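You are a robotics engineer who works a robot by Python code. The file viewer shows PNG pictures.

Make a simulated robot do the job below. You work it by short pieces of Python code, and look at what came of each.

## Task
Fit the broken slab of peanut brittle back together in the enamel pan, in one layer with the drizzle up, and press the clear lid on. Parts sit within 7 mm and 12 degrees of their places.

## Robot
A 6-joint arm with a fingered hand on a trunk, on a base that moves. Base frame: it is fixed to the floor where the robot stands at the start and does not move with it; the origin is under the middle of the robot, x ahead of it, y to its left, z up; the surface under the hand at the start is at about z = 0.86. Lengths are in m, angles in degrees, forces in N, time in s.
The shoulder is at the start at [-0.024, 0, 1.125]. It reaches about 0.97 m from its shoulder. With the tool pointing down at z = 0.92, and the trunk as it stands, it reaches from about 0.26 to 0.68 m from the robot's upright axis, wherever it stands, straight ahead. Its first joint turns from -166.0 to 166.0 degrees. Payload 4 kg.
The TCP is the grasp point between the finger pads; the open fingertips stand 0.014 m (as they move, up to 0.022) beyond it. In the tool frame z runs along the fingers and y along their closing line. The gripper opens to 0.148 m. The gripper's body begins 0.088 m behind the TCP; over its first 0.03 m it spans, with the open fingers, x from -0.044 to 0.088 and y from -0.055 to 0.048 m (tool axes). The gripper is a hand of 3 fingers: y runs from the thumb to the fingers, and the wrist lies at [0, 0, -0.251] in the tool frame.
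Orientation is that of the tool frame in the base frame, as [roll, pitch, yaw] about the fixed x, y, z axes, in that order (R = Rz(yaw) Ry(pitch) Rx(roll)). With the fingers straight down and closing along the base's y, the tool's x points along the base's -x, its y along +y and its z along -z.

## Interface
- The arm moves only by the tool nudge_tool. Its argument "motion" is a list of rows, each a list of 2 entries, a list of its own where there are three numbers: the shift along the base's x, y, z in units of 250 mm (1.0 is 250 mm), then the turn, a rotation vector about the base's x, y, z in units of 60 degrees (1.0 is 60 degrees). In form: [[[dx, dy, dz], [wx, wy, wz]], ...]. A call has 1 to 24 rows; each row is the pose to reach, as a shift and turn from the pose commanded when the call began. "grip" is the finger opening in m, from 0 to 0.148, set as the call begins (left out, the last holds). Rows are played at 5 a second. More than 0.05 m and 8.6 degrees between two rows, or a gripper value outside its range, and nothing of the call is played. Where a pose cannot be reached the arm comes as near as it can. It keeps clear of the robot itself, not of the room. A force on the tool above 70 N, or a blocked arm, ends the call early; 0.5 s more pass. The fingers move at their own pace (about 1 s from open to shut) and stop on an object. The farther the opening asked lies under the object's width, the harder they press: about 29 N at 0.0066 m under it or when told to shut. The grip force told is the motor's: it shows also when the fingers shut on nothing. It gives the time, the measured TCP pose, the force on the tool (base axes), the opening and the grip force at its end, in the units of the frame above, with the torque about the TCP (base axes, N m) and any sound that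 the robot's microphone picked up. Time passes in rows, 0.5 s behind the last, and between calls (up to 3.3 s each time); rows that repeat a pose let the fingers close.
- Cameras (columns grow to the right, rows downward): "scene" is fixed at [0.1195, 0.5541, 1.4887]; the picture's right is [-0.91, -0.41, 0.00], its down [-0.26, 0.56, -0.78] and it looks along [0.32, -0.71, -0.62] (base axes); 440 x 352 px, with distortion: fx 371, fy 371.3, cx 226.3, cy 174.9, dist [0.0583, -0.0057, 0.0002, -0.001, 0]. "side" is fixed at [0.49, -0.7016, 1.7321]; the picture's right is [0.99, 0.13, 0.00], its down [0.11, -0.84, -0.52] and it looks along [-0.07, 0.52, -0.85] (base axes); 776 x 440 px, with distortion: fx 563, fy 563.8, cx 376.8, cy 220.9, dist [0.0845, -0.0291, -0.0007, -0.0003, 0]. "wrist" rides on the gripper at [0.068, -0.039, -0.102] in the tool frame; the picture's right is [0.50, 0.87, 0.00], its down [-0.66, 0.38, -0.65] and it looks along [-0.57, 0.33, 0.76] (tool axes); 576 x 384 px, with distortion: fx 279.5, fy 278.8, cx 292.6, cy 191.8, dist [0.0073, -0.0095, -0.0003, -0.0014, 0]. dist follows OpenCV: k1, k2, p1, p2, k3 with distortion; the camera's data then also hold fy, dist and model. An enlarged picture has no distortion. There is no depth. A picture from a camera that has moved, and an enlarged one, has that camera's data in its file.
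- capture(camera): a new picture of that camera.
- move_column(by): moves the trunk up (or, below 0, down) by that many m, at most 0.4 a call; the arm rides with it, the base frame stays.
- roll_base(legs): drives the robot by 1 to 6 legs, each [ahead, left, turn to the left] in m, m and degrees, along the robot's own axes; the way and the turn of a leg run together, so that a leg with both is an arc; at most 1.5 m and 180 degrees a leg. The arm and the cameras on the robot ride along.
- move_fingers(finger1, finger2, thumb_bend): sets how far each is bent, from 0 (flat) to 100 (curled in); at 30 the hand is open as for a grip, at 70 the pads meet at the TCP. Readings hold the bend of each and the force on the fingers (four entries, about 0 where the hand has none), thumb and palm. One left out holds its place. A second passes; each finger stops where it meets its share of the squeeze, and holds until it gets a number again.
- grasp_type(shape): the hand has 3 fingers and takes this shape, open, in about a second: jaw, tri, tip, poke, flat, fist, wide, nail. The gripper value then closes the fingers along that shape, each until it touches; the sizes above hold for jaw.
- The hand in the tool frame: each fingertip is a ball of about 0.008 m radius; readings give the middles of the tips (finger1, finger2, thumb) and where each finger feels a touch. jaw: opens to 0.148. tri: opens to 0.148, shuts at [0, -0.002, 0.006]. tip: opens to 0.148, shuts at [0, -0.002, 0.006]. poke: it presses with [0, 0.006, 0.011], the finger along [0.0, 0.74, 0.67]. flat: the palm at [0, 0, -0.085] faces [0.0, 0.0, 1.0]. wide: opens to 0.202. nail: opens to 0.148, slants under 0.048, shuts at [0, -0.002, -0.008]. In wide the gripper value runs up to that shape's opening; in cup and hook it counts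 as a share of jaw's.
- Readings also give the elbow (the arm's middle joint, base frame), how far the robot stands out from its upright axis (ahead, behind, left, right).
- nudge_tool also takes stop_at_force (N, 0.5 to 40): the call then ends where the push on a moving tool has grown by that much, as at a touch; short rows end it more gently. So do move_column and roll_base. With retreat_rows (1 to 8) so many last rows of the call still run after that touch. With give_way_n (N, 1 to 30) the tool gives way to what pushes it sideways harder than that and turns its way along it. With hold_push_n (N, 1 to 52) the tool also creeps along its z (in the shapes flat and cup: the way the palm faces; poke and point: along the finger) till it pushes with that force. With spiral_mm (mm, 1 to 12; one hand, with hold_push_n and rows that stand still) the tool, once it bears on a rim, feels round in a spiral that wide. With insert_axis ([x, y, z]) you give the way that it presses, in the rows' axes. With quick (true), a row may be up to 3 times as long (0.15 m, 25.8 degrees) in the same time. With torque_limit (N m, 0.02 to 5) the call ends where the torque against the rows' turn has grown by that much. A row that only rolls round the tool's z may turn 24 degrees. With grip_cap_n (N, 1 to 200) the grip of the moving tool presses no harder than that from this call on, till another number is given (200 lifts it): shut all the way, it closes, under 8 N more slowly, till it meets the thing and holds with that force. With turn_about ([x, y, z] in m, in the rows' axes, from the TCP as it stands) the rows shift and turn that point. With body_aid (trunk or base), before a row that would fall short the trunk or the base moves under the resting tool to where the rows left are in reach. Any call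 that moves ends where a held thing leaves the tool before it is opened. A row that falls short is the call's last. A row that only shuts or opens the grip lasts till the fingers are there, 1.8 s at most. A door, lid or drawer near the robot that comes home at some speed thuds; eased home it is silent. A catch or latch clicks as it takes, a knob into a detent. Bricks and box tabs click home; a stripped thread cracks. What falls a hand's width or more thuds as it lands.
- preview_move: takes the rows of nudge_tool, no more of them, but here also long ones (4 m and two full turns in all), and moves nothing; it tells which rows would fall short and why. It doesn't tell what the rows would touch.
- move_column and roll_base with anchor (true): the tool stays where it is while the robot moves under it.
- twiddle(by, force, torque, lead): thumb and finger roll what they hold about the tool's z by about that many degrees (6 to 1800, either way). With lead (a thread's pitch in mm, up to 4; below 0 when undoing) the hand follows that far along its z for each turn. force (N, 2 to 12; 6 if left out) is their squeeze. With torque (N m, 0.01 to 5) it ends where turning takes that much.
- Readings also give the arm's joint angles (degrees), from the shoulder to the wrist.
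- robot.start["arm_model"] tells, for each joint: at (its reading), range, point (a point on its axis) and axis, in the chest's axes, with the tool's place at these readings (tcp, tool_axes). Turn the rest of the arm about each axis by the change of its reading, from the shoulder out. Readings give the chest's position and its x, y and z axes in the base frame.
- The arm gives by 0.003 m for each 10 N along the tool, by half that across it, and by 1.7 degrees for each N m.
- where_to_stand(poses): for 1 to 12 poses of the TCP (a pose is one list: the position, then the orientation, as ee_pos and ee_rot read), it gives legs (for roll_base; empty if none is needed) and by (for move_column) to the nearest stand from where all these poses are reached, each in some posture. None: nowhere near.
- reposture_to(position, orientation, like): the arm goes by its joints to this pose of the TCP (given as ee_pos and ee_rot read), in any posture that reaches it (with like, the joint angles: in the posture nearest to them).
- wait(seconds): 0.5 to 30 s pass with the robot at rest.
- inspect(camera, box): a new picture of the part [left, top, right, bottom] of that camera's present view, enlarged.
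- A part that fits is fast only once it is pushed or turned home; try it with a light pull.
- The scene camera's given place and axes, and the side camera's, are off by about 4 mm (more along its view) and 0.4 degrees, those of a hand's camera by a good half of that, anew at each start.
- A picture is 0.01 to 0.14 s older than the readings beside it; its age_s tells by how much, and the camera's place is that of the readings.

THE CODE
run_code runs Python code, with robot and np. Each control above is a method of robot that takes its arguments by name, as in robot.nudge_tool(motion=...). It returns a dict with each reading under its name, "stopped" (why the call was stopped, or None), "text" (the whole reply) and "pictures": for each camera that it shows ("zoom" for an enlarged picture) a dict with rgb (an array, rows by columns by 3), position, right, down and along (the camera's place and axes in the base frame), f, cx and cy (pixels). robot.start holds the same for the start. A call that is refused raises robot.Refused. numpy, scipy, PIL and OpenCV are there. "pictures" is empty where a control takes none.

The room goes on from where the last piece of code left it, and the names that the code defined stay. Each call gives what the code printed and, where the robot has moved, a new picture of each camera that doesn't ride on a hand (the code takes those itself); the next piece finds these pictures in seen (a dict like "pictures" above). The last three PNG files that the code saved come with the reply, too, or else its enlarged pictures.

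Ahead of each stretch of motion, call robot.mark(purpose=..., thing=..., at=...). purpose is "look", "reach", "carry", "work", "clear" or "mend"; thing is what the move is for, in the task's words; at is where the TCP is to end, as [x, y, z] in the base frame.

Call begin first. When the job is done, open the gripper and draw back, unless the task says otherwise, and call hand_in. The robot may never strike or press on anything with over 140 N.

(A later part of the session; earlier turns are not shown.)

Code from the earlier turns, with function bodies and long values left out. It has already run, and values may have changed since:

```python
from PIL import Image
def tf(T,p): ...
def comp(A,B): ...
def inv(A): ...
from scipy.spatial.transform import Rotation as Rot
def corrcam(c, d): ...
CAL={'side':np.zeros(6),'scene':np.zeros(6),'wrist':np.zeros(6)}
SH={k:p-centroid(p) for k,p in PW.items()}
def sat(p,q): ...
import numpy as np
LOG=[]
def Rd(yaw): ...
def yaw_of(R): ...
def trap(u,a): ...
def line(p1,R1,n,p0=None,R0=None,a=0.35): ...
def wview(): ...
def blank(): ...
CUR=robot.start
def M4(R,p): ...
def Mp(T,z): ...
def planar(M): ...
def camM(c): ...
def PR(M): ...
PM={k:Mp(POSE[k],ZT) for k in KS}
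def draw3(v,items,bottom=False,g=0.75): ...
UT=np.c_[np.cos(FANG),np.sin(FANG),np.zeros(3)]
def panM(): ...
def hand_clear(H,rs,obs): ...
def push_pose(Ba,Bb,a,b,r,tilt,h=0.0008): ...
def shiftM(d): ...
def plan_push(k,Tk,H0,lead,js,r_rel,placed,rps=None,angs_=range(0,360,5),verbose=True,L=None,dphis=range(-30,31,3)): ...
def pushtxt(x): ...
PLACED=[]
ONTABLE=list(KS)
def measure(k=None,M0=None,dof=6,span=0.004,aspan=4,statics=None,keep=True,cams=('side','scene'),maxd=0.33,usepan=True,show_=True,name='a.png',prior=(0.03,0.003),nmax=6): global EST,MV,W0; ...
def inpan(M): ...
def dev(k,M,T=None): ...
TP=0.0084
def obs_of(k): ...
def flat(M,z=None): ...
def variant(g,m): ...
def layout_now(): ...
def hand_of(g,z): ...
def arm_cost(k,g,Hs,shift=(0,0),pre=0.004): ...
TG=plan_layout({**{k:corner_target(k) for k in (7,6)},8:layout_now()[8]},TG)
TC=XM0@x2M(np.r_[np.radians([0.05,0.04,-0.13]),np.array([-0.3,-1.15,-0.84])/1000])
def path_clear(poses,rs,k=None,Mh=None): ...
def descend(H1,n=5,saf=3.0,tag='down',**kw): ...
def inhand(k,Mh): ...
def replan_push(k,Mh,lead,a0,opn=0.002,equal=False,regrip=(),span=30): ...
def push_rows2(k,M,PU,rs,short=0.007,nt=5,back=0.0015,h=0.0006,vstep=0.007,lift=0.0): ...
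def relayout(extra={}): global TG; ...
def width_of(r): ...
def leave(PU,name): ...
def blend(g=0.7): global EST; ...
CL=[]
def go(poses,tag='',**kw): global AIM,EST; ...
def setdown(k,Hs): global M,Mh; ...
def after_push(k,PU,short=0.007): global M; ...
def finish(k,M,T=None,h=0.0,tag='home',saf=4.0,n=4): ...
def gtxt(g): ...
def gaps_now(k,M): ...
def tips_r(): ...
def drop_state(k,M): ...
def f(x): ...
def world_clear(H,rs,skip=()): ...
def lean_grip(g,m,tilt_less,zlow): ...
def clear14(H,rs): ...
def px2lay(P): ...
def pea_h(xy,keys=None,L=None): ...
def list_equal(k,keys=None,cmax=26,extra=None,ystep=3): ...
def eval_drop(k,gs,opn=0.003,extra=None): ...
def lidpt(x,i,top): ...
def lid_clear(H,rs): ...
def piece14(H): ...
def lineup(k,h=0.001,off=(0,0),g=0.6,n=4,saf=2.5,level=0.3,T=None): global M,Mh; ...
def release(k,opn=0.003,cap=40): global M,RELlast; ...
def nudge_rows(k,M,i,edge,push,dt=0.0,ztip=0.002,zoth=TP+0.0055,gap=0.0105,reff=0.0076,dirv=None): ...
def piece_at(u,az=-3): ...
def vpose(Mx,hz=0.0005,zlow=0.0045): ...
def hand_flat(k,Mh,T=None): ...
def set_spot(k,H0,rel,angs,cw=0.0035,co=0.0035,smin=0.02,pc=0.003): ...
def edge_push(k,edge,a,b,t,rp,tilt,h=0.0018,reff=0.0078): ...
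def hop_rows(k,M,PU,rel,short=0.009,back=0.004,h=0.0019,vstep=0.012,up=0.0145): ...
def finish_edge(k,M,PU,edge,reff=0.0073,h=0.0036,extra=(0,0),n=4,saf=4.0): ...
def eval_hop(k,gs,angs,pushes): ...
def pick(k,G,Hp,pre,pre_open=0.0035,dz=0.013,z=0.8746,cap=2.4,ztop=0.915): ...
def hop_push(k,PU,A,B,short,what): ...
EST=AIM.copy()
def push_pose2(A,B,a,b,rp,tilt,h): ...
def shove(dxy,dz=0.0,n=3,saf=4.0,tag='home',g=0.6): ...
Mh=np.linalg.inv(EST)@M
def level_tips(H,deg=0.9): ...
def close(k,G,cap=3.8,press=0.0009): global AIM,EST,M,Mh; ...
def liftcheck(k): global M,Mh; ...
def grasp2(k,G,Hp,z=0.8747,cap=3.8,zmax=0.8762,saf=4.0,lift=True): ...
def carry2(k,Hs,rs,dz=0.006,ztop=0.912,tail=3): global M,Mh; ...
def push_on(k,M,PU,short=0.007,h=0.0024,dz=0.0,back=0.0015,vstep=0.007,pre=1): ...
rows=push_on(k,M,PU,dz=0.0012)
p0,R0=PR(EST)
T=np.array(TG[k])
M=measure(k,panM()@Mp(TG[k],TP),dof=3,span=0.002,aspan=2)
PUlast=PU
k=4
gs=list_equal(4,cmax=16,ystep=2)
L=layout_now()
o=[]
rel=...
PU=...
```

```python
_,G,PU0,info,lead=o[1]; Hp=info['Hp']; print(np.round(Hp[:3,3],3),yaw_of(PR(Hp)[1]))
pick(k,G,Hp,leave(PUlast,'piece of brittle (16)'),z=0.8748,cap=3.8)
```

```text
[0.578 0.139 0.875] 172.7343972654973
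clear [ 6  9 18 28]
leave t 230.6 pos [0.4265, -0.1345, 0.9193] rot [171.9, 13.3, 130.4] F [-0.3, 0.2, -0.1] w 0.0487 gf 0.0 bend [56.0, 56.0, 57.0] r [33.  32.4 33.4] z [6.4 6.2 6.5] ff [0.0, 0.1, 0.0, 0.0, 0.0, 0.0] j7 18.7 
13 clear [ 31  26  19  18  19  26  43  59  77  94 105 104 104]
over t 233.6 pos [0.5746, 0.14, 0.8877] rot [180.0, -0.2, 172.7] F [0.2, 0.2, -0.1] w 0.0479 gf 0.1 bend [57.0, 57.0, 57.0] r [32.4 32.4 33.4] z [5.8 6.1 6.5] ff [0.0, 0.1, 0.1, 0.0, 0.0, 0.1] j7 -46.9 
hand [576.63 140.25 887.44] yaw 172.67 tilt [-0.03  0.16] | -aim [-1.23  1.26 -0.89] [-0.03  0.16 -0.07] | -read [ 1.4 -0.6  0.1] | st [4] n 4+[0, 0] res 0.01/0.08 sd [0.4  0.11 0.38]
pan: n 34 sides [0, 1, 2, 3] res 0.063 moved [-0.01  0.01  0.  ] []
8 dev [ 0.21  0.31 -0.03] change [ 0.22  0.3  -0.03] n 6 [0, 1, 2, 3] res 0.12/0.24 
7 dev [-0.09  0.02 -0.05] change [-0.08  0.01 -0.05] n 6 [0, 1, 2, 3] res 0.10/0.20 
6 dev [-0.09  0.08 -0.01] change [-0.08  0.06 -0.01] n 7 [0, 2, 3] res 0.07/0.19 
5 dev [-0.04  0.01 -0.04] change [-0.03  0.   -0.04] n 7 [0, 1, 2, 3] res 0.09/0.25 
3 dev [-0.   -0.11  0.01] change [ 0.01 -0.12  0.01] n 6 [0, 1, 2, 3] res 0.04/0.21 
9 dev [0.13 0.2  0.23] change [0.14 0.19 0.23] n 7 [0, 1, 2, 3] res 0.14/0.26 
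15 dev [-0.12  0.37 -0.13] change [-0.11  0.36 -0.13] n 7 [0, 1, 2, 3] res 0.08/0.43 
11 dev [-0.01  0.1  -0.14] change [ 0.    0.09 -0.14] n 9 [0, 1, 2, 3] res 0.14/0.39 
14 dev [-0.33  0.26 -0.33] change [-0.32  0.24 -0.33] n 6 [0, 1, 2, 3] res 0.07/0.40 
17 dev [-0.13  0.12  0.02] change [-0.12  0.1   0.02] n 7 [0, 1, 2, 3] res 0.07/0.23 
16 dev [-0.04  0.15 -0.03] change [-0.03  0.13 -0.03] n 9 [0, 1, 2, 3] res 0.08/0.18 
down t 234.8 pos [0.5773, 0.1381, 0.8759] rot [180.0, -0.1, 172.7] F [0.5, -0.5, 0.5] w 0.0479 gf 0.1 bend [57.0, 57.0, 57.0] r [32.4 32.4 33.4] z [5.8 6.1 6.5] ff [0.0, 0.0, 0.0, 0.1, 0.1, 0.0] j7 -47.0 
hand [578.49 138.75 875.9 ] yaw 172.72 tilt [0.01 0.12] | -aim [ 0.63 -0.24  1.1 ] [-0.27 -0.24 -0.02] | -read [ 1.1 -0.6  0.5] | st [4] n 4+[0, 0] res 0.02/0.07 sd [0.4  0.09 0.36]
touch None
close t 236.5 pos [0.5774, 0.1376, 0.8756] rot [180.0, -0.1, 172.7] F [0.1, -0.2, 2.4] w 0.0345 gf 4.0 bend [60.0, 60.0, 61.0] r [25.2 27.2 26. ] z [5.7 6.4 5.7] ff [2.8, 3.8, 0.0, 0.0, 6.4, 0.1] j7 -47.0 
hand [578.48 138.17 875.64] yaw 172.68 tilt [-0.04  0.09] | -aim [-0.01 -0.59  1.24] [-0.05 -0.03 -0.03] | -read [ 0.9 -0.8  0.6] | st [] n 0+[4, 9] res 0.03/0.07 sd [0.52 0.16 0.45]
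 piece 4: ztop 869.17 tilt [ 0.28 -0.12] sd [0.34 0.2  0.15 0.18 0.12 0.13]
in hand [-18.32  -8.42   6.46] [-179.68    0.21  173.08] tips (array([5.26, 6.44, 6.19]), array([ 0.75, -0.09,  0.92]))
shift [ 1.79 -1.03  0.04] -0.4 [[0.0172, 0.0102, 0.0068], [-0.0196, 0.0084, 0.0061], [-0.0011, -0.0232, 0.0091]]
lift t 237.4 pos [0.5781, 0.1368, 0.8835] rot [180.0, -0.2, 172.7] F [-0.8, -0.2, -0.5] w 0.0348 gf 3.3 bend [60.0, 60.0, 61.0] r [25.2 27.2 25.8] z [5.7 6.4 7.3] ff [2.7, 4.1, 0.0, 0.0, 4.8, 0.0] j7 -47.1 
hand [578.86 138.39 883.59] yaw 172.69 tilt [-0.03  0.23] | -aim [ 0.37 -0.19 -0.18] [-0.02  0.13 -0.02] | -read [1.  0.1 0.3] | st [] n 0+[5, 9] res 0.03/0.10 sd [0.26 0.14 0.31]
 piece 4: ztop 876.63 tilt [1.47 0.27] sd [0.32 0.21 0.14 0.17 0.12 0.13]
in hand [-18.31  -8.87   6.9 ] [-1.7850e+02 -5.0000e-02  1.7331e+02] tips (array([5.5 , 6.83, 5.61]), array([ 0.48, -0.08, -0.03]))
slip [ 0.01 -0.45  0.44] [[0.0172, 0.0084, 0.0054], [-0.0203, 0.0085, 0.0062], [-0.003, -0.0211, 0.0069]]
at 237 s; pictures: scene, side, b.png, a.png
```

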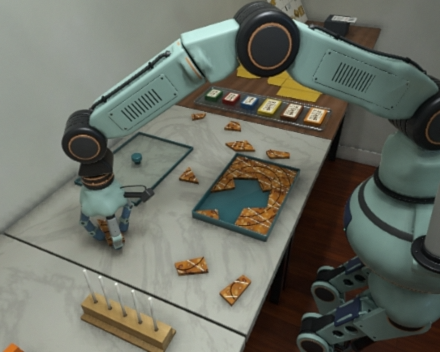

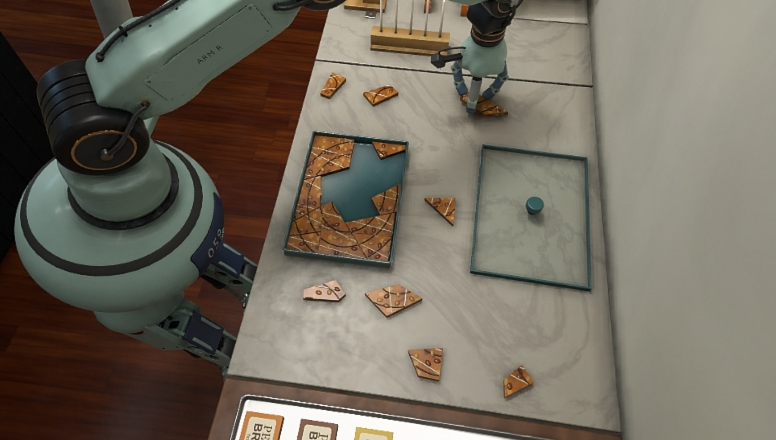

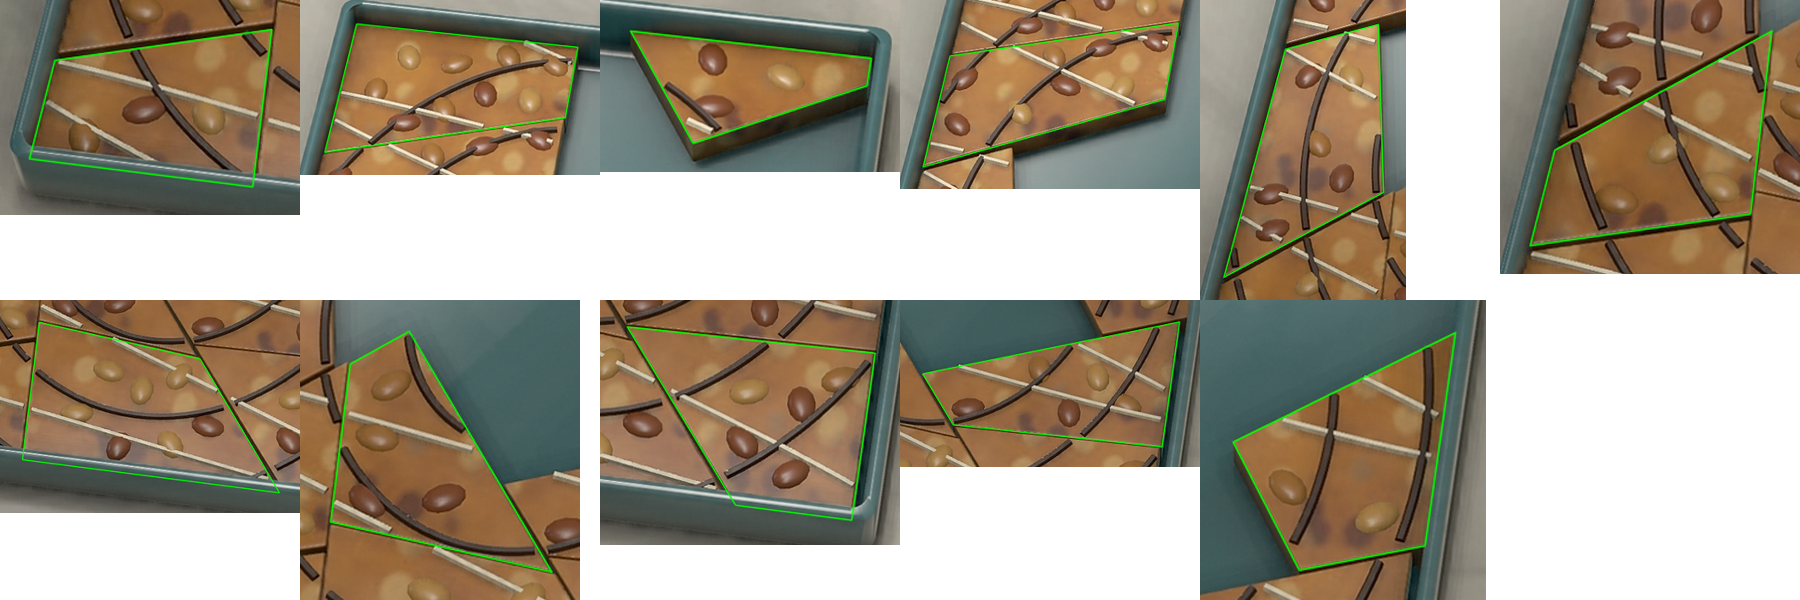

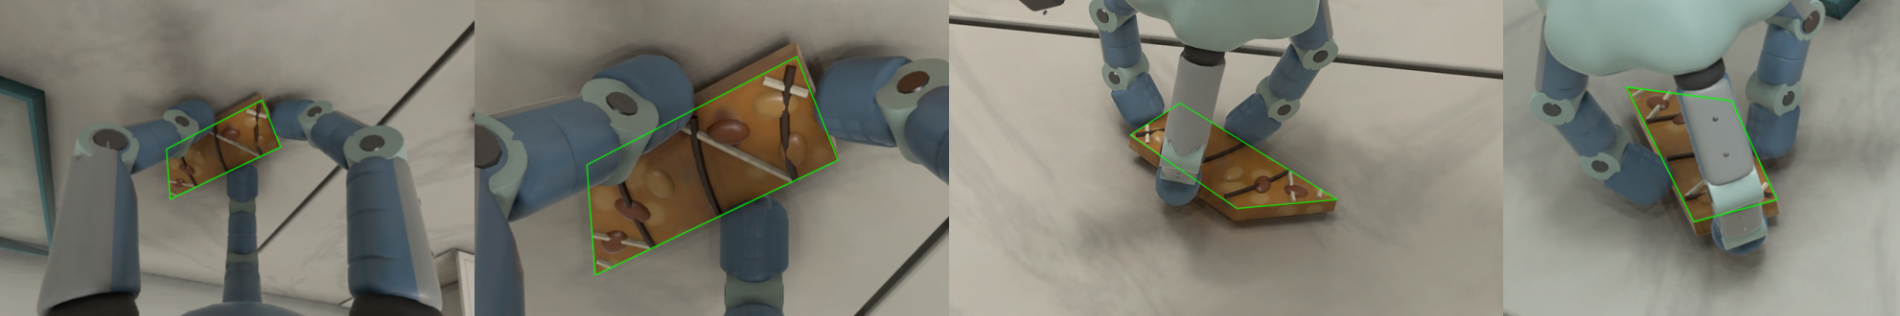

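```python
H0,rel,PU=replan_push(k,Mh,lead,175,equal=True,regrip=(),span=10)
Hs=panM()@shiftM(-PU['d']*(PU['s']+0.002))@H0
if carry2(k,Hs,rel):
    setdown(k,Hs); PU['tilt']=max(PU['tilt'],15); rows=push_rows2(k,M,PU,rel,h=0.0026)
```

```text
touch radii [27.6 28.9 28.8] [2 1 3] marg [16. 33. 29.] release [30.1 30.1 30.1]
cost 27 rp [30.1 30.1 30.1] dphi -6 tilt 12 dir 180 s 34 cone 2 w 0.36 wall 7.3 obs 2.3 mid 2.3 mg 12 pc 11.0
15 clear [105 103  91  67  41  18  14  14  14  13  19  34  39  37  37]
carry t 238.2 pos [0.5765, 0.1367, 0.8925] rot [-180.0, 0.0, 172.9] F [0.4, 0.0, -0.2] w 0.028 gf 3.2 bend [65.0, 65.0, 63.0] r [17.8 18.  20.5] z [4.3 4.1 4.6] ff [0.1, 0.0, 0.1, 0.0, 0.0, 0.0] j7 -47.2 STOP stopped in row 3: the held thing left the tool; the commanded pose is now the measured one
hand [576.47 138.17 892.94] yaw 172.91 tilt [0.09 0.22] | -aim [202.93 239.48   7.34] [-7.000e-02  2.500e-01 -7.517e+01] | -read [ 0. -0.  0.] | st [] n 0+[1, 0] res 0.01/0.01 sd [0.9  0.87 0.9 ]
 piece 4: ztop 885.95 tilt [1.62 0.2 ] sd [1.71 1.69 1.25 2.93 1.37 2.91]
in hand [-21.29  -7.01   6.89] [-1.7848e+02 -2.0000e-02  1.7454e+02] tips (array([-0.81, -4.85,  3.76]), array([2.07, 2.37, 2.59]))
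[-170.07 -218.05  -76.41] ({}, {('x', -1): [-147.37, -193.65]})
at 238 s; pictures: scene, side, a.png
```

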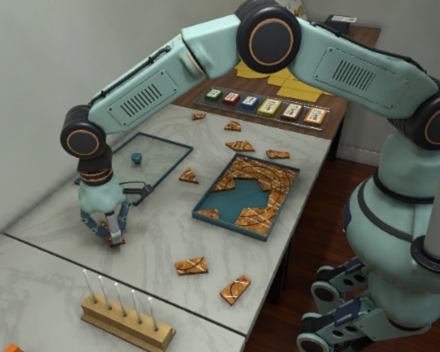

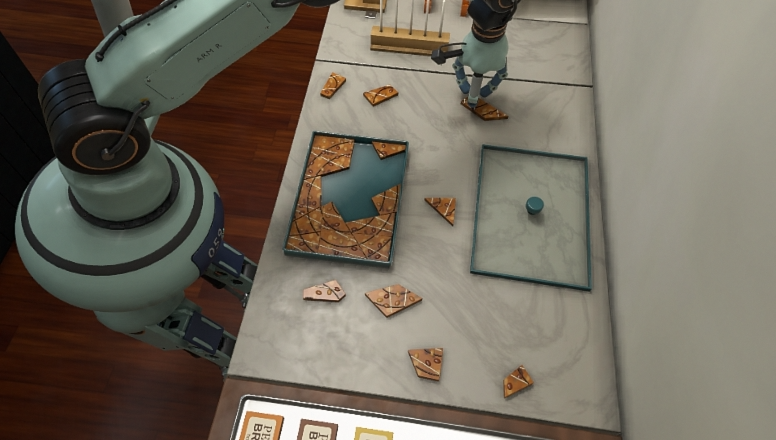

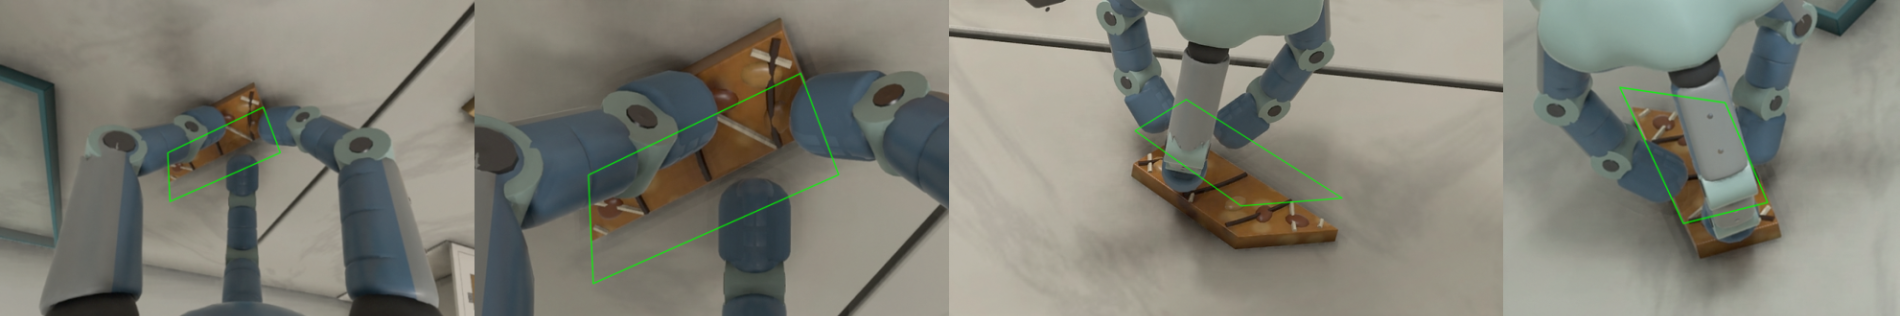

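```python
if k not in ONTABLE: ONTABLE.append(k)
AIM=EST.copy(); M=measure(k,PM[k],dof=3,span=0.012,aspan=14); print(np.round((M-PM[k])[:3,3]*1000,2),np.degrees(planar(M)[0]-planar(PM[k])[0]))
for c in CL:
    if c['tag'] in ('close','carry','lift','set','line up'):
        r=LOG[c['n']-1]; t=np.array(r['fingertips']); print(c['tag'],r['time'],c['kw'].get('grip_cap_n',''),'gf',r['grasp_force'],'ff',[r['finger forces'][i] for i in (0,1,4)],'r',np.round(np.linalg.norm(t[:,:2],axis=1)*1000,1),'z',np.round(t[:,2]*1000,1),'Fz',r['force'][2],'STOP' if c['stopped'] else '')
```

```text
hand [575.78 137.28 892.53] yaw 172.91 tilt [0.09 0.23] | -aim [-0.69 -0.89 -0.41] [-0.  0.  0.] | -read [-0.7 -0.9 -0.4] | st [] n 0+[2, 9] res 0.03/0.11 sd [0.71 0.18 0.88]
 piece 4: ztop 869.13 tilt [0. 0.] sd [0.13 0.11 0.07]
[ 4.29 -4.44  0.  ] -1.7630350414210099
carry 47.4  gf 3.1 ff [2.5, 2.0, 1.7] r [23.2 23.2 21.9] z [5.1 5.2 5.1] Fz 0.1 
set 48.5  gf 3.6 ff [2.4, 1.9, 1.9] r [23.2 23.3 21.9] z [5.1 5.5 5.1] Fz 0.6 
close 63.4 4 gf 4.3 ff [2.7, 2.7, 7.5] r [32.6 31.1 35.2] z [6.6 4.9 6. ] Fz 2.1 
lift 66.2  gf 4.4 ff [3.8, 3.2, 6.7] r [33.1 32.5 35.2] z [4.7 5.3 6. ] Fz 0.0 
carry 70.5 1.8 gf 1.6 ff [1.9, 1.7, 3.4] r [33.1 32.6 34.7] z [6.8 6.9 7.4] Fz -0.5 
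set 71.7  gf 2.0 ff [2.0, 1.8, 4.1] r [33.1 32.6 34.7] z [6.8 6.9 7.4] Fz 0.5 
close 83.7 2.2 gf 2.6 ff [4.0, 2.4, 3.0] r [31.2 29.7 29.9] z [6.7 6.  6.1] Fz 3.8 
carry 87.3  gf 2.4 ff [2.2, 1.8, 3.3] r [30.  29.7 29.9] z [5.2 6.  6.1] Fz -0.8 
set 88.3  gf 1.8 ff [2.2, 1.7, 3.4] r [30.  29.7 29.9] z [5.2 6.  6.1] Fz 0.4 
carry 107.4  gf 2.2 ff [1.9, 0.7, 1.7] r [32.2 21.  25.5] z [5.4 5.9 5.9] Fz -0.8 
line up 108.9  gf 3.1 ff [1.3, 1.0, 2.7] r [32.8 21.  27.1] z [6.5 5.9 5.2] Fz 2.8 STOP
close 125.1 2.6 gf 2.7 ff [2.5, 1.8, 2.7] r [36.7 36.9 37.9] z [6.5 6.1 5.5] Fz -0.4 
carry 128.7  gf 2.7 ff [1.8, 1.7, 2.9] r [36.7 36.6 37.9] z [6.5 6.2 5.5] Fz 0.3 
set 129.7  gf 3.0 ff [1.9, 1.7, 2.9] r [36.7 36.6 37.9] z [6.5 6.2 5.5] Fz -0.6 
lift 144.6 40 gf 0.1 ff [0.1, 0.0, 0.0] r [20.7 57.6 29.7] z [5.9 5.8 7.3] Fz -0.1 
lift 149.7  gf 1.0 ff [1.5, 1.4, 0.0] r [14.8 58.7 20.5] z [5.8 6.1 6.4] Fz -0.3 
lift 152.5  gf 3.0 ff [1.9, 3.0, 1.3] r [12.4 59.2 17.6] z [4.9 5.7 6. ] Fz -1.1 
carry 154.7  gf 0.0 ff [0.0, 0.0, 0.0] r [12.  55.5 17.6] z [6.5 6.3 6. ] Fz 0.5 STOP
close 160.1 2.4 gf 2.5 ff [3.6, 3.1, 1.7] r [27.2 25.8 23.5] z [5.7 6.5 5.9] Fz 1.2 
lift 161.0  gf 2.3 ff [2.7, 2.3, 1.6] r [27.2 24.2 23.5] z [5.7 6.4 5.9] Fz -0.3 
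carry 164.9  gf 2.9 ff [2.7, 1.9, 1.6] r [27.9 25.8 23.5] z [6.  6.2 5.9] Fz -0.7 
line up 165.8  gf 1.5 ff [2.7, 2.3, 1.5] r [27.9 25.8 23.5] z [6.  6.2 5.9] Fz 0.1 
close 176.7 2.4 gf 2.3 ff [1.4, 1.4, 1.1] r [31.1 32.2 31.5] z [4.7 5.7 6.2] Fz 0.2 
carry 179.3  gf 2.3 ff [1.3, 1.8, 1.3] r [31.1 32.2 31.5] z [4.7 5.7 6.2] Fz -0.3 
set 180.4  gf 2.6 ff [1.2, 1.9, 1.3] r [31.1 32.2 31.5] z [4.7 5.7 6.2] Fz -0.3 
close 194.2 2.4 gf 2.5 ff [1.8, 2.5, 2.6] r [28.9 29.5 27.7] z [5.9 6.6 6.4] Fz 0.4 
carry 197.5  gf 2.5 ff [1.8, 2.5, 2.6] r [28.9 29.5 27.7] z [5.9 6.6 6.4] Fz -0.5 
set 198.9  gf 1.9 ff [2.3, 2.4, 2.6] r [28.9 30.5 27.7] z [5.9 6.  6.4] Fz 0.2 STOP
close 214.1 2.4 gf 2.5 ff [1.2, 1.3, 1.2] r [30.5 30.  29.4] z [5.2 5.3 4.8] Fz 0.0 
carry 215.3  gf 2.5 ff [0.1, 0.0, 0.1] r [24.5 25.  23.4] z [6.5 5.2 6.5] Fz 0.3 STOP
close 218.2 3.8 gf 3.7 ff [2.5, 4.9, 8.2] r [27.9 30.3 28.4] z [5.  4.3 6.2] Fz 6.7 
lift 219.1  gf 4.0 ff [2.1, 3.0, 2.9] r [27.9 30.2 28.4] z [5.  6.  6.2] Fz 0.8 
carry 222.3  gf 3.8 ff [1.8, 3.2, 2.9] r [27.4 29.3 28.4] z [5.1 4.9 6.2] Fz -1.2 
set 223.4  gf 3.4 ff [3.2, 3.8, 3.1] r [27.9 30.6 27.9] z [7.  6.7 4.7] Fz 2.2 
close 236.5 3.8 gf 4.0 ff [2.8, 3.8, 6.4] r [25.2 27.2 26. ] z [5.7 6.4 5.7] Fz 2.4 
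lift 237.4  gf 3.3 ff [2.7, 4.1, 4.8] r [25.2 27.2 25.8] z [5.7 6.4 7.3] Fz -0.5 
carry 238.2  gf 3.2 ff [0.1, 0.0, 0.0] r [17.8 18.  20.5] z [4.3 4.1 4.6] Fz -0.2 STOP
at 238 s; pictures: a.png
```

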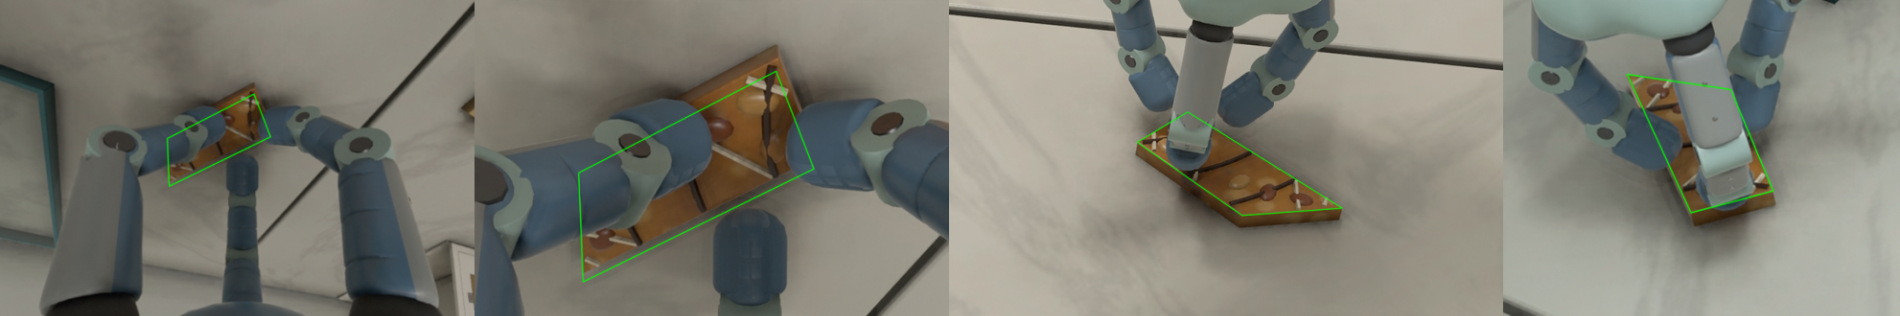

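```python
X=M@np.linalg.inv(PM[k]); Hp=X@Hp; PM[k]=M.copy()
w=wview(); print(w.get('age_s'),w['position'],CUR['ee_pos'])
best=[]
for dz in (0,0.003,0.006,0.009,0.012):
    E=EST.copy(); E[2,3]+=dz; w['D']=E@TC@np.linalg.inv(camM(corrcam(w,CAL['wrist']))); best.append(draw3(w,[(k,M)])[40:240,170:370].copy())
Image.fromarray(np.hstack(best)).resize((2000,400),Image.LANCZOS).save('a.png')
```

```text
0.034 [0.5057 0.1067 0.9957] [0.5765, 0.1367, 0.8925]
at 238 s; pictures: a.png
```

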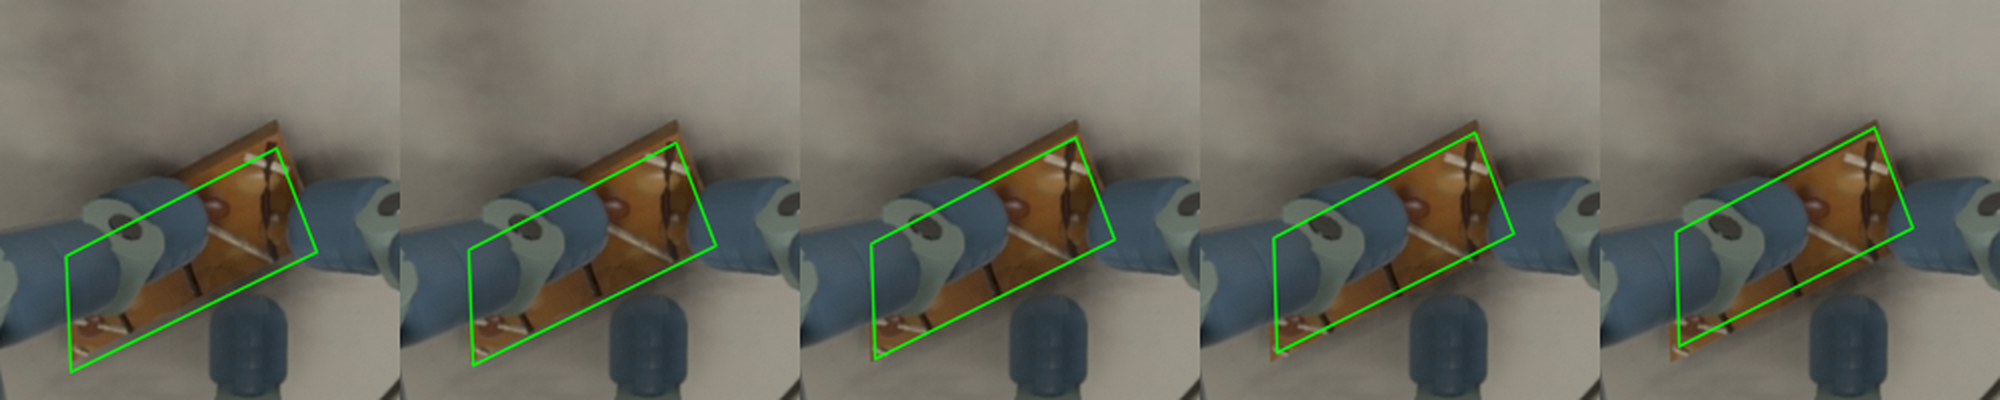

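```python
def close(k,G,cap=2.4,zpress=0.8736):
    global M,Mh,EST,AIM
    p0,R0=PR(EST); p1=np.r_[p0[:2],zpress]
    go([(p0,R0)]*3+[((p0+p1)/2,R0),(p1,R0),(p1,R0)],'close',grip=max(0,width_of(G['r'][0]-0.009)),grip_cap_n=cap)
    M=measure(k,PM[k],span=0.004,aspan=6,show_=False); Mh=np.linalg.inv(EST)@M; inhand(k,Mh); print('shift',np.round((M-PM[k])[:3,3]*1000,2),np.round(np.degrees(planar(M)[0]-planar(PM[k])[0]),1),CUR.get('touch'))
def at_tips(Mh):
    t=UT*(tips_r()[:,None]-0.007); n=Mh[:3,2]; return (n@Mh[:3,3]-t[:,:2]@n[:2])/n[2]*1000
def liftcheck(k,hold=2):
    global M,Mh,EST,AIM
    robot.mark(purpose='carry',thing=f'piece of brittle ({k}) into the pan',at=[float(x) for x in (panM()@Mp(TG[k],0.0145))[:3,3]])
    Mh0=Mh.copy(); blend(0.0); p0,R0=PR(EST); r=go([(p0+[0,0,z],R0) for z in (0.002,0.005,0.008)+(0.009,)*hold],'lift')
    M=measure(k,lambda E:E@Mh); Mh=np.linalg.inv(EST)@M; inhand(k,Mh); print('top at tips',np.round(at_tips(Mh),2),'slip',np.round(at_tips(Mh)-at_tips(Mh0),2),CUR.get('touch'))
def grasp2(k,G,Hp,z=0.8752,cap=2.4,zmax=0.8768,saf=4.0,lift=True):
    H1=level_tips(Hp); H1[2,3]=z; blend()
    descend(H1,n=5,saf=saf); measure(show_=False); print('touch',CUR.get('touch'))
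    if EST[2,3]>zmax: print('TOO HIGH'); blank(); return False
    close(k,G,cap)
    if lift: liftcheck(k)
    return True
Hb=Hp@M4(Rot.identity(),UT[0]*0.0011)
robot.mark(purpose='mend',thing='piece of brittle (4): take it again',at=[float(x) for x in Hb[:3,3]])
EST=AIM.copy(); go(line(Hb[:3,3]+[0,0,0.014],PR(Hb)[1],2),'over',grip=width_of(G['r'][0]+0.004),grip_cap_n=40); measure(show_=False)
grasp2(k,G,Hb)
```

```text
over t 239.1 pos [0.5826, 0.1335, 0.8901] rot [179.9, -0.2, 170.9] F [1.3, 0.0, 0.3] w 0.0499 gf 0.1 bend [57.0, 57.0, 56.0] r [33.2 32.5 33.1] z [6.2 5.7 5.7] ff [0.0, 0.0, 0.1, 0.1, 0.0, 0.1] j7 -46.0 
hand [583.52 134.57 889.51] yaw 171.06 tilt [0.05 0.21] | -aim [ 1.88 -1.16  0.19] [0.05 0.21 0.09] | -read [0.9 0.  0.3] | st [4] n 4+[0, 0] res 0.02/0.07 sd [0.39 0.12 0.39]
down t 240.4 pos [0.5817, 0.1349, 0.8744] rot [179.9, -0.2, 171.0] F [0.6, 0.0, 0.5] w 0.0506 gf 0.1 bend [57.0, 57.0, 56.0] r [33.4 32.5 33.1] z [6.6 5.7 5.7] ff [0.2, 0.4, 0.0, 0.0, 0.0, 0.1] j7 -45.8 
hand [582.17 136.08 875.21] yaw 171.07 tilt [0.06 0.14] | -aim [0.54 0.35 0.01] [-0.23 -0.21  0.1 ] | -read [1.  0.3 0.3] | st [4] n 4+[0, 0] res 0.02/0.06 sd [0.4  0.1  0.35]
touch [None, [-0.0279, 0.0158, 0.0147], None]
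close t 241.9 pos [0.5814, 0.135, 0.874] rot [179.9, -0.2, 171.0] F [0.2, -0.3, 3.2] w 0.0418 gf 2.2 bend [60.0, 59.0, 58.0] r [26.8 27.1 28.3] z [5.3 4.9 4.8] ff [1.8, 2.5, 0.0, 0.0, 1.0, 0.0] j7 -45.8 
hand [581.77 136.37 874.92] yaw 171.10 tilt [0.12 0.18] | -aim [-0.41  0.29  1.32] [0.06 0.04 0.03] | -read [0.7 0.4 0.6] | st [] n 0+[4, 10] res 0.02/0.07 sd [0.49 0.16 0.44]
 piece 4: ztop 869.30 tilt [-0.03  0.18] sd [0.31 0.2  0.14 0.15 0.1  0.12]
in hand [-18.06  -8.87   5.55] [179.85   0.   174.03] tips (array([6.65, 6.19, 7.64]), array([0.31, 0.7 , 0.7 ]))
shift [0.15 0.76 0.17] -1.2 [[0.0214, 0.0123, 0.0111], [-0.0219, 0.0103, 0.0104], [-0.0028, -0.0215, 0.0047]]
lift t 243.0 pos [0.5797, 0.1341, 0.8843] rot [179.9, -0.2, 171.0] F [0.1, -0.8, -0.8] w 0.0418 gf 2.1 bend [60.0, 59.0, 58.0] r [26.6 27.7 28.3] z [5.6 5.7 4.8] ff [0.5, 1.1, 0.0, 0.1, 1.1, 0.1] j7 -45.8 
hand [581.92 136.37 882.88] yaw 171.03 tilt [0.14 0.2 ] | -aim [-0.25  0.3   0.28] [ 0.08  0.06 -0.04] | -read [ 1.7  0.3 -1. ] | st [] n 0+[4, 10] res 0.02/0.10 sd [0.59 0.18 0.53]
 piece 4: ztop 876.71 tilt [-0.21  0.58] sd [0.33 0.21 0.15 0.15 0.11 0.12]
in hand [-18.47  -9.02   6.08] [179.62  -0.36 174.56] tips (array([6.95, 6.97, 7.78]), array([0.41, 0.58, 1.04]))
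top at tips [6.02 6.22 5.89] slip [0.41 0.62 0.37] [[0.0177, 0.0083, 0.0057], [-0.0212, 0.0073, 0.0062], [-0.0024, -0.0222, 0.0051]]
at 243 s; pictures: scene, side, a.png
```

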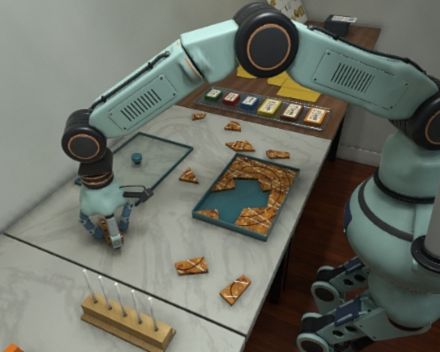

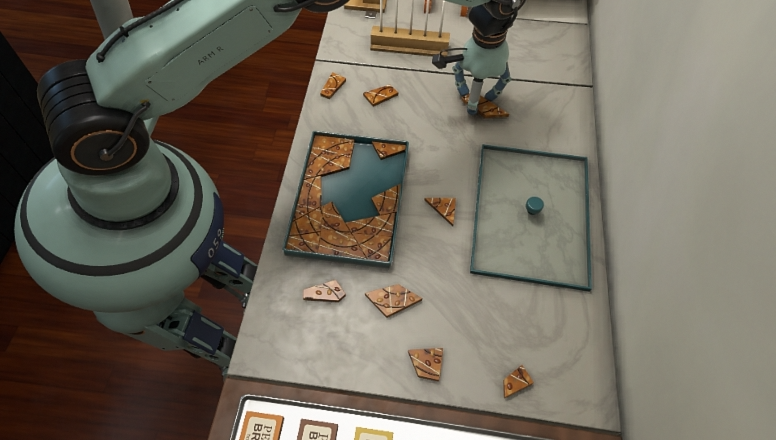

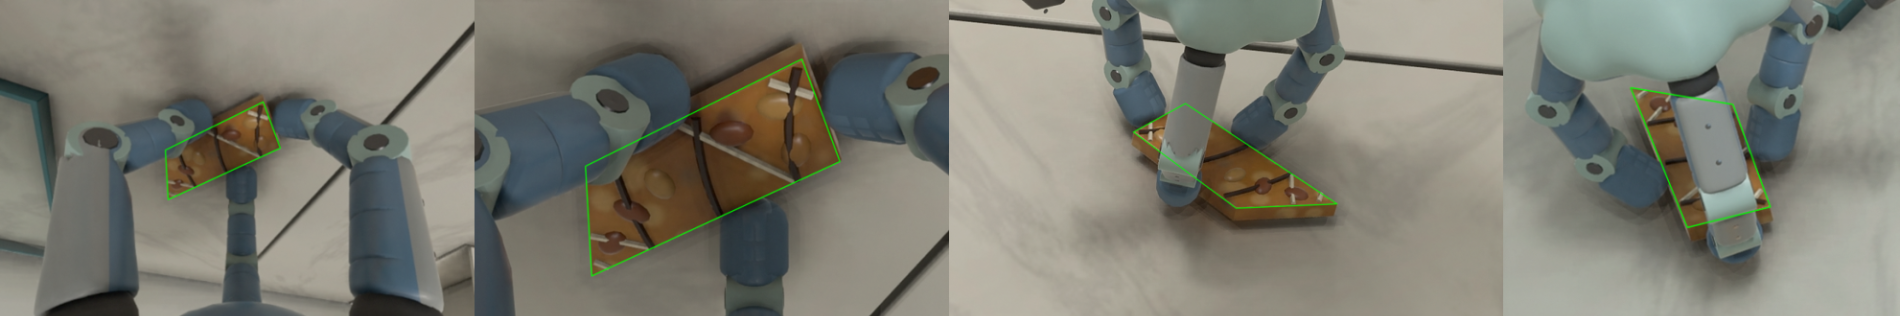

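```python
H0,rel,PU=replan_push(k,Mh,lead,175,equal=True,regrip=(),span=10)
Hs=panM()@shiftM(-PU['d']*(PU['s']+0.002))@H0; print(np.round(Hs[:3,3],3),yaw_of(PR(Hs)[1]))
blend(0.4); p0,R0=PR(EST); y0=yaw_of(R0); y1=y0+((yaw_of(PR(Hs)[1])-y0+180)%360-180)*0.6
path=line(np.array([0.47,0.085,0.8845]),Rd(y1),8); print(path_clear(path,rel,k,Mh),[round(min(sat(tf(planar(M4(R,p)@Mh),SH[k]),tf(planar(PM[o]),SH[o])) for o in ONTABLE if o!=k)*1000) for p,R in path],[round(world_clear(M4(R,p),rel,skip=(k,))[2]*1000) for p,R in path])
```

```text
touch radii [27.7 29.2 28.5] [2 1 3] marg [15. 32. 29.] release [30.4 30.4 30.4]
cost 28 rp [30.4 30.4 30.4] dphi -6 tilt 12 dir 180 s 34 cone 4 w 0.35 wall 6.2 obs 2.4 mid 2.4 mg 13 pc 11.0
[ 0.374 -0.102  0.879] -110.66770932928628
[102  93  79  64  52  45  42  41] [96, 98, 97, 87, 69, 56, 53, 52] [109, 95, 73, 55, 46, 46, 46, 46]
at 243 s; pictures: none, as the robot has not moved
```

```python
path=line(np.array([0.455,0.068,0.8845]),Rd(y1),9); print(path_clear(path,rel,k,Mh),min(min(sat(tf(planar(M4(R,p)@Mh),SH[k]),tf(planar(PM[o]),SH[o])) for o in ONTABLE if o!=k) for p,R in path),min(world_clear(M4(R,p),rel,skip=(k,))[2] for p,R in path))
ONTABLE.remove(k); Mh0=Mh.copy(); r=go(path,'carry low')
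M=measure(k,lambda E:E@Mh); Mh=np.linalg.inv(EST)@M; inhand(k,Mh); print('top at tips',np.round(at_tips(Mh),2),'slip',np.round(at_tips(Mh)-at_tips(Mh0),2),CUR.get('touch'))
```

```text
[102  94  81  64  48  36  30  26  25] 0.0556672861936808 0.048606614771768475
carry low t 245.2 pos [0.4533, 0.0666, 0.8856] rot [179.6, -0.2, -142.2] F [-0.2, -0.3, -0.2] w 0.0412 gf 2.5 bend [60.0, 60.0, 59.0] r [27.1 27.2 28.1] z [4.9 4.4 5.5] ff [0.7, 1.6, 0.1, 0.0, 2.0, 0.0] j7 -88.8 
hand [454.22  68.62 885.24] yaw -142.12 tilt [0.23 0.33] | -aim [-0.78  0.62  0.74] [ 0.23  0.33 -0.14] | -read [0.7 0.9 0.2] | st [2] n 3+[3, 12] res 0.02/0.11 sd [0.18 0.18 0.2 ]
 piece 4: ztop 879.41 tilt [0.74 1.44] sd [0.33 0.18 0.1  0.09 0.09 0.08]
in hand [-17.88  -9.46   5.73] [-178.87   -0.45  174.21] tips (array([6.99, 6.67, 7.08]), array([0.01, 0.97, 0.4 ]))
top at tips [5.02 5.36 5.77] slip [-1.   -0.86 -0.12] [[0.0182, 0.0085, 0.0052], [-0.0212, 0.007, 0.0059], [-0.0019, -0.0224, 0.006]]
at 245 s; pictures: scene, side, a.png
```

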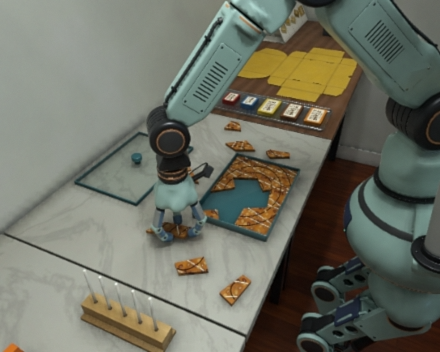

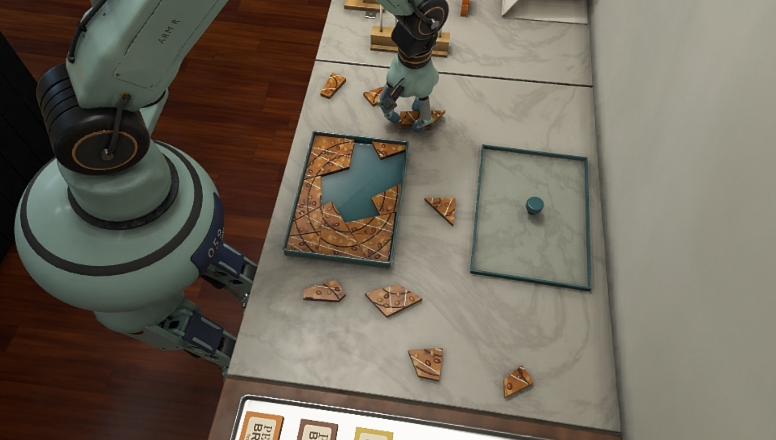

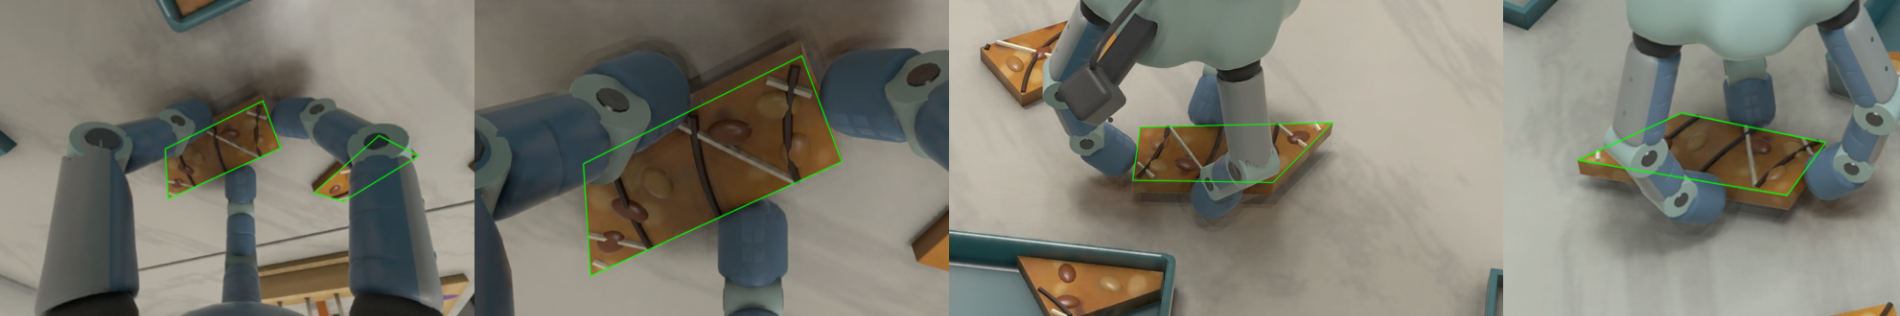

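```python
H0=hand_flat(k,Mh); Hs=panM()@shiftM(-PU['d']*(PU['s']+0.002))@H0
if carry2(k,Hs,rel,ztop=0.908):
    setdown(k,Hs); PU['tilt']=15; rows=push_rows2(k,M,PU,rel,h=0.0026)
```

```text
11 clear [26 25 12 11 11 11 22 35 38 37 37]
carry t 247.8 pos [0.3716, -0.1038, 0.8838] rot [-179.9, 0.0, -111.2] F [0.3, 1.1, 0.2] w 0.0412 gf 2.7 bend [60.0, 60.0, 59.0] r [26.2 27.2 27.9] z [5.8 4.4 5.8] ff [0.6, 1.8, 0.0, 0.0, 1.6, 0.1] j7 -133.0 
hand [ 372.89 -100.83  883.08] yaw -111.19 tilt [-0.07 -0.02] | -aim [-0.53  0.16 -1.3 ] [-0.07 -0.02 -0.18] | -read [ 1.   1.6 -0.5] | st [16, 5, 3, 6, 7] n 23+[4, 9] res 0.04/0.17 sd [0.05 0.08 0.07]
 piece 4: ztop 877.58 tilt [-0.92  1.17] sd [0.24 0.29 0.11 0.08 0.1  0.09]
in hand [-17.85  -9.26   5.49] [-179.08   -1.13  174.58] tips (array([6.15, 6.46, 6.45]), array([-1.49,  0.91, -0.41]))
[36.8  -0.13 -0.55] ({}, {('x', -1): [37.43, 37.07]})
set t 249.4 pos [0.3722, -0.1032, 0.8788] rot [-179.9, 0.0, -111.2] F [0.3, -0.8, 1.6] w 0.0401 gf 2.7 bend [60.0, 60.0, 59.0] r [26.2 27.8 27.2] z [5.8 5.8 5.2] ff [0.8, 3.3, 0.0, 0.0, 2.2, 0.0] j7 -132.9 STOP stopped in row 4: the force on the tool changed by as much as was asked; the commanded pose now lies on the row's line, as far along as the tool got
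hand [ 373.49 -100.37  878.7 ] yaw -111.22 tilt [-0.02 -0.06] | -aim [0.08 0.62 0.5 ] [-0.02 -0.06 -0.2 ] | -read [0.7 1.6 0.1] | st [16, 5, 3, 6, 7] n 23+[4, 9] res 0.03/0.19 sd [0.05 0.08 0.07]
 piece 4: ztop 873.23 tilt [0. 0.] sd [0.1  0.07 0.11 0.1 ]
in hand [-17.76  -9.2    5.48] [-179.94   -0.    174.12] tips (array([6.13, 6.98, 6.31]), array([-0.35, -0.35,  0.29]))
[36.28 -0.53 -0.11]
clear wall [34.5 37.3 40.1 42.1 42.9 42.  42.  37.1 29.3 21.6 16.  14.2] laid 3.8 to piece [[2.3, 1.4, 0.9], [2.8, 1.9, 1.8], [2.8, 2.0, 3.3], [2.5, 1.8, 5.3], [2.1, 1.6, 7.5], [1.9, 1.5, 8.4]]
at 249 s; pictures: scene, side, a.png
```

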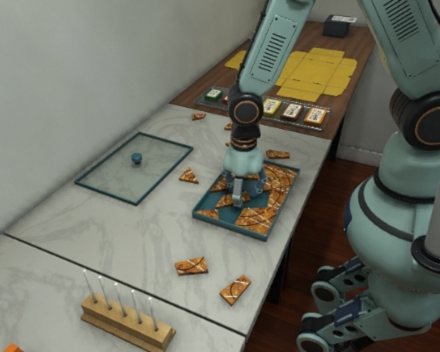

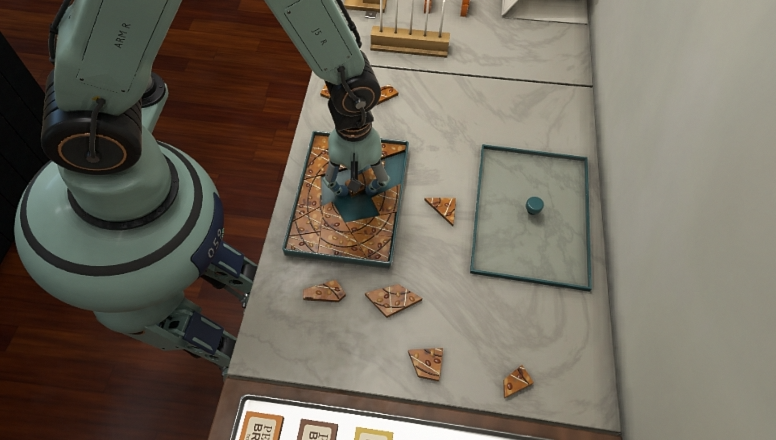

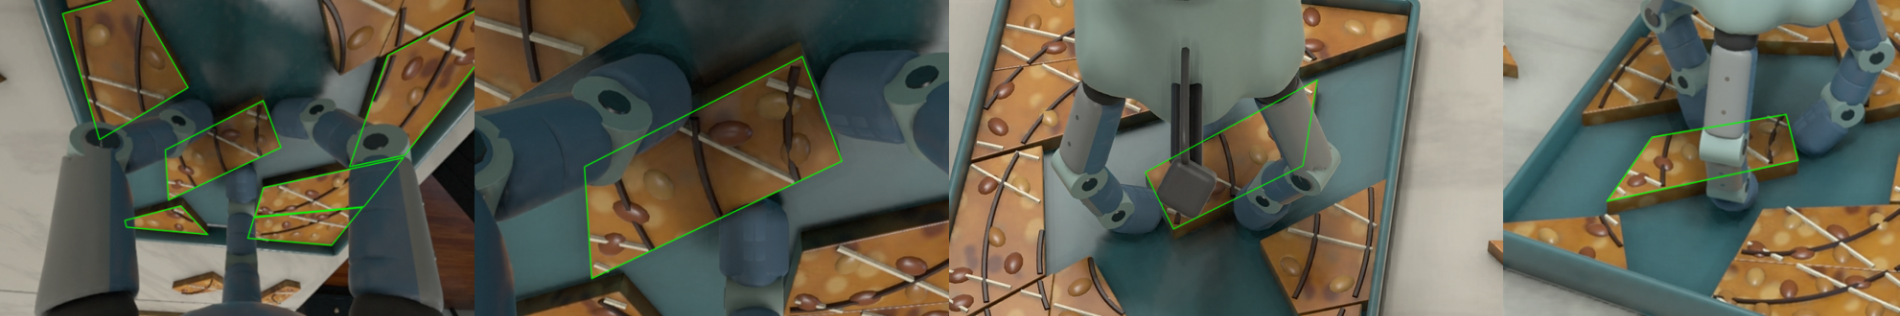

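```python
rows2=[(p+[0,0,0.0016 if i<4 else 0.001 if i==4 else 0.0004],R) for i,(p,R) in enumerate(rows)]
robot.mark(purpose='work',thing='slide piece of brittle (4) against the side wall and piece 16',at=[float(x) for x in (panM()@PU['H'])[:3,3]])
p0,R0=PR(EST); r=go([(p0+[0,0,0.0008],R0)]+rows2,'push',grip=width_of(rel[0]),grip_cap_n=40,stop_at_force=5)
if not r['stopped']: after_push(k,PU); print(gaps_now(k,M),CUR.get('touch'))
else: measure(); print(CUR.get('touch'))
```

```text
push t 252.8 pos [0.4016, -0.1002, 0.8862] rot [-165.2, 0.2, -116.4] F [0.4, 0.2, 0.2] w 0.0459 gf 0.0 bend [58.0, 58.0, 57.0] r [30.  30.5 29.3] z [5.1 5.5 5.6] ff [0.1, 0.1, 0.0, 0.1, 0.0, 0.1] j7 -71.8 
hand [403.4  -98.29 885.38] yaw -116.39 tilt [ -6.57 -13.29] | -aim [0.59 0.03 0.05] [0.1  0.14 0.29] | -read [1.6 0.5 0.1] | st [16, 6, 5, 7, 10, 2] n 25+[5, 9] res 0.05/0.23 sd [0.05 0.06 0.07]
 piece 4: ztop 873.00 tilt [0. 0.] sd [0.1  0.06 0.08]
[ 7.38 -0.15  0.38] (array([6.96, 7.56, 7.85]), array([ 3.6 ,  3.21, 14.46]))
({}, {('x', -1): [8.0, 8.43]}) None
at 253 s; pictures: scene, side, a.png
```

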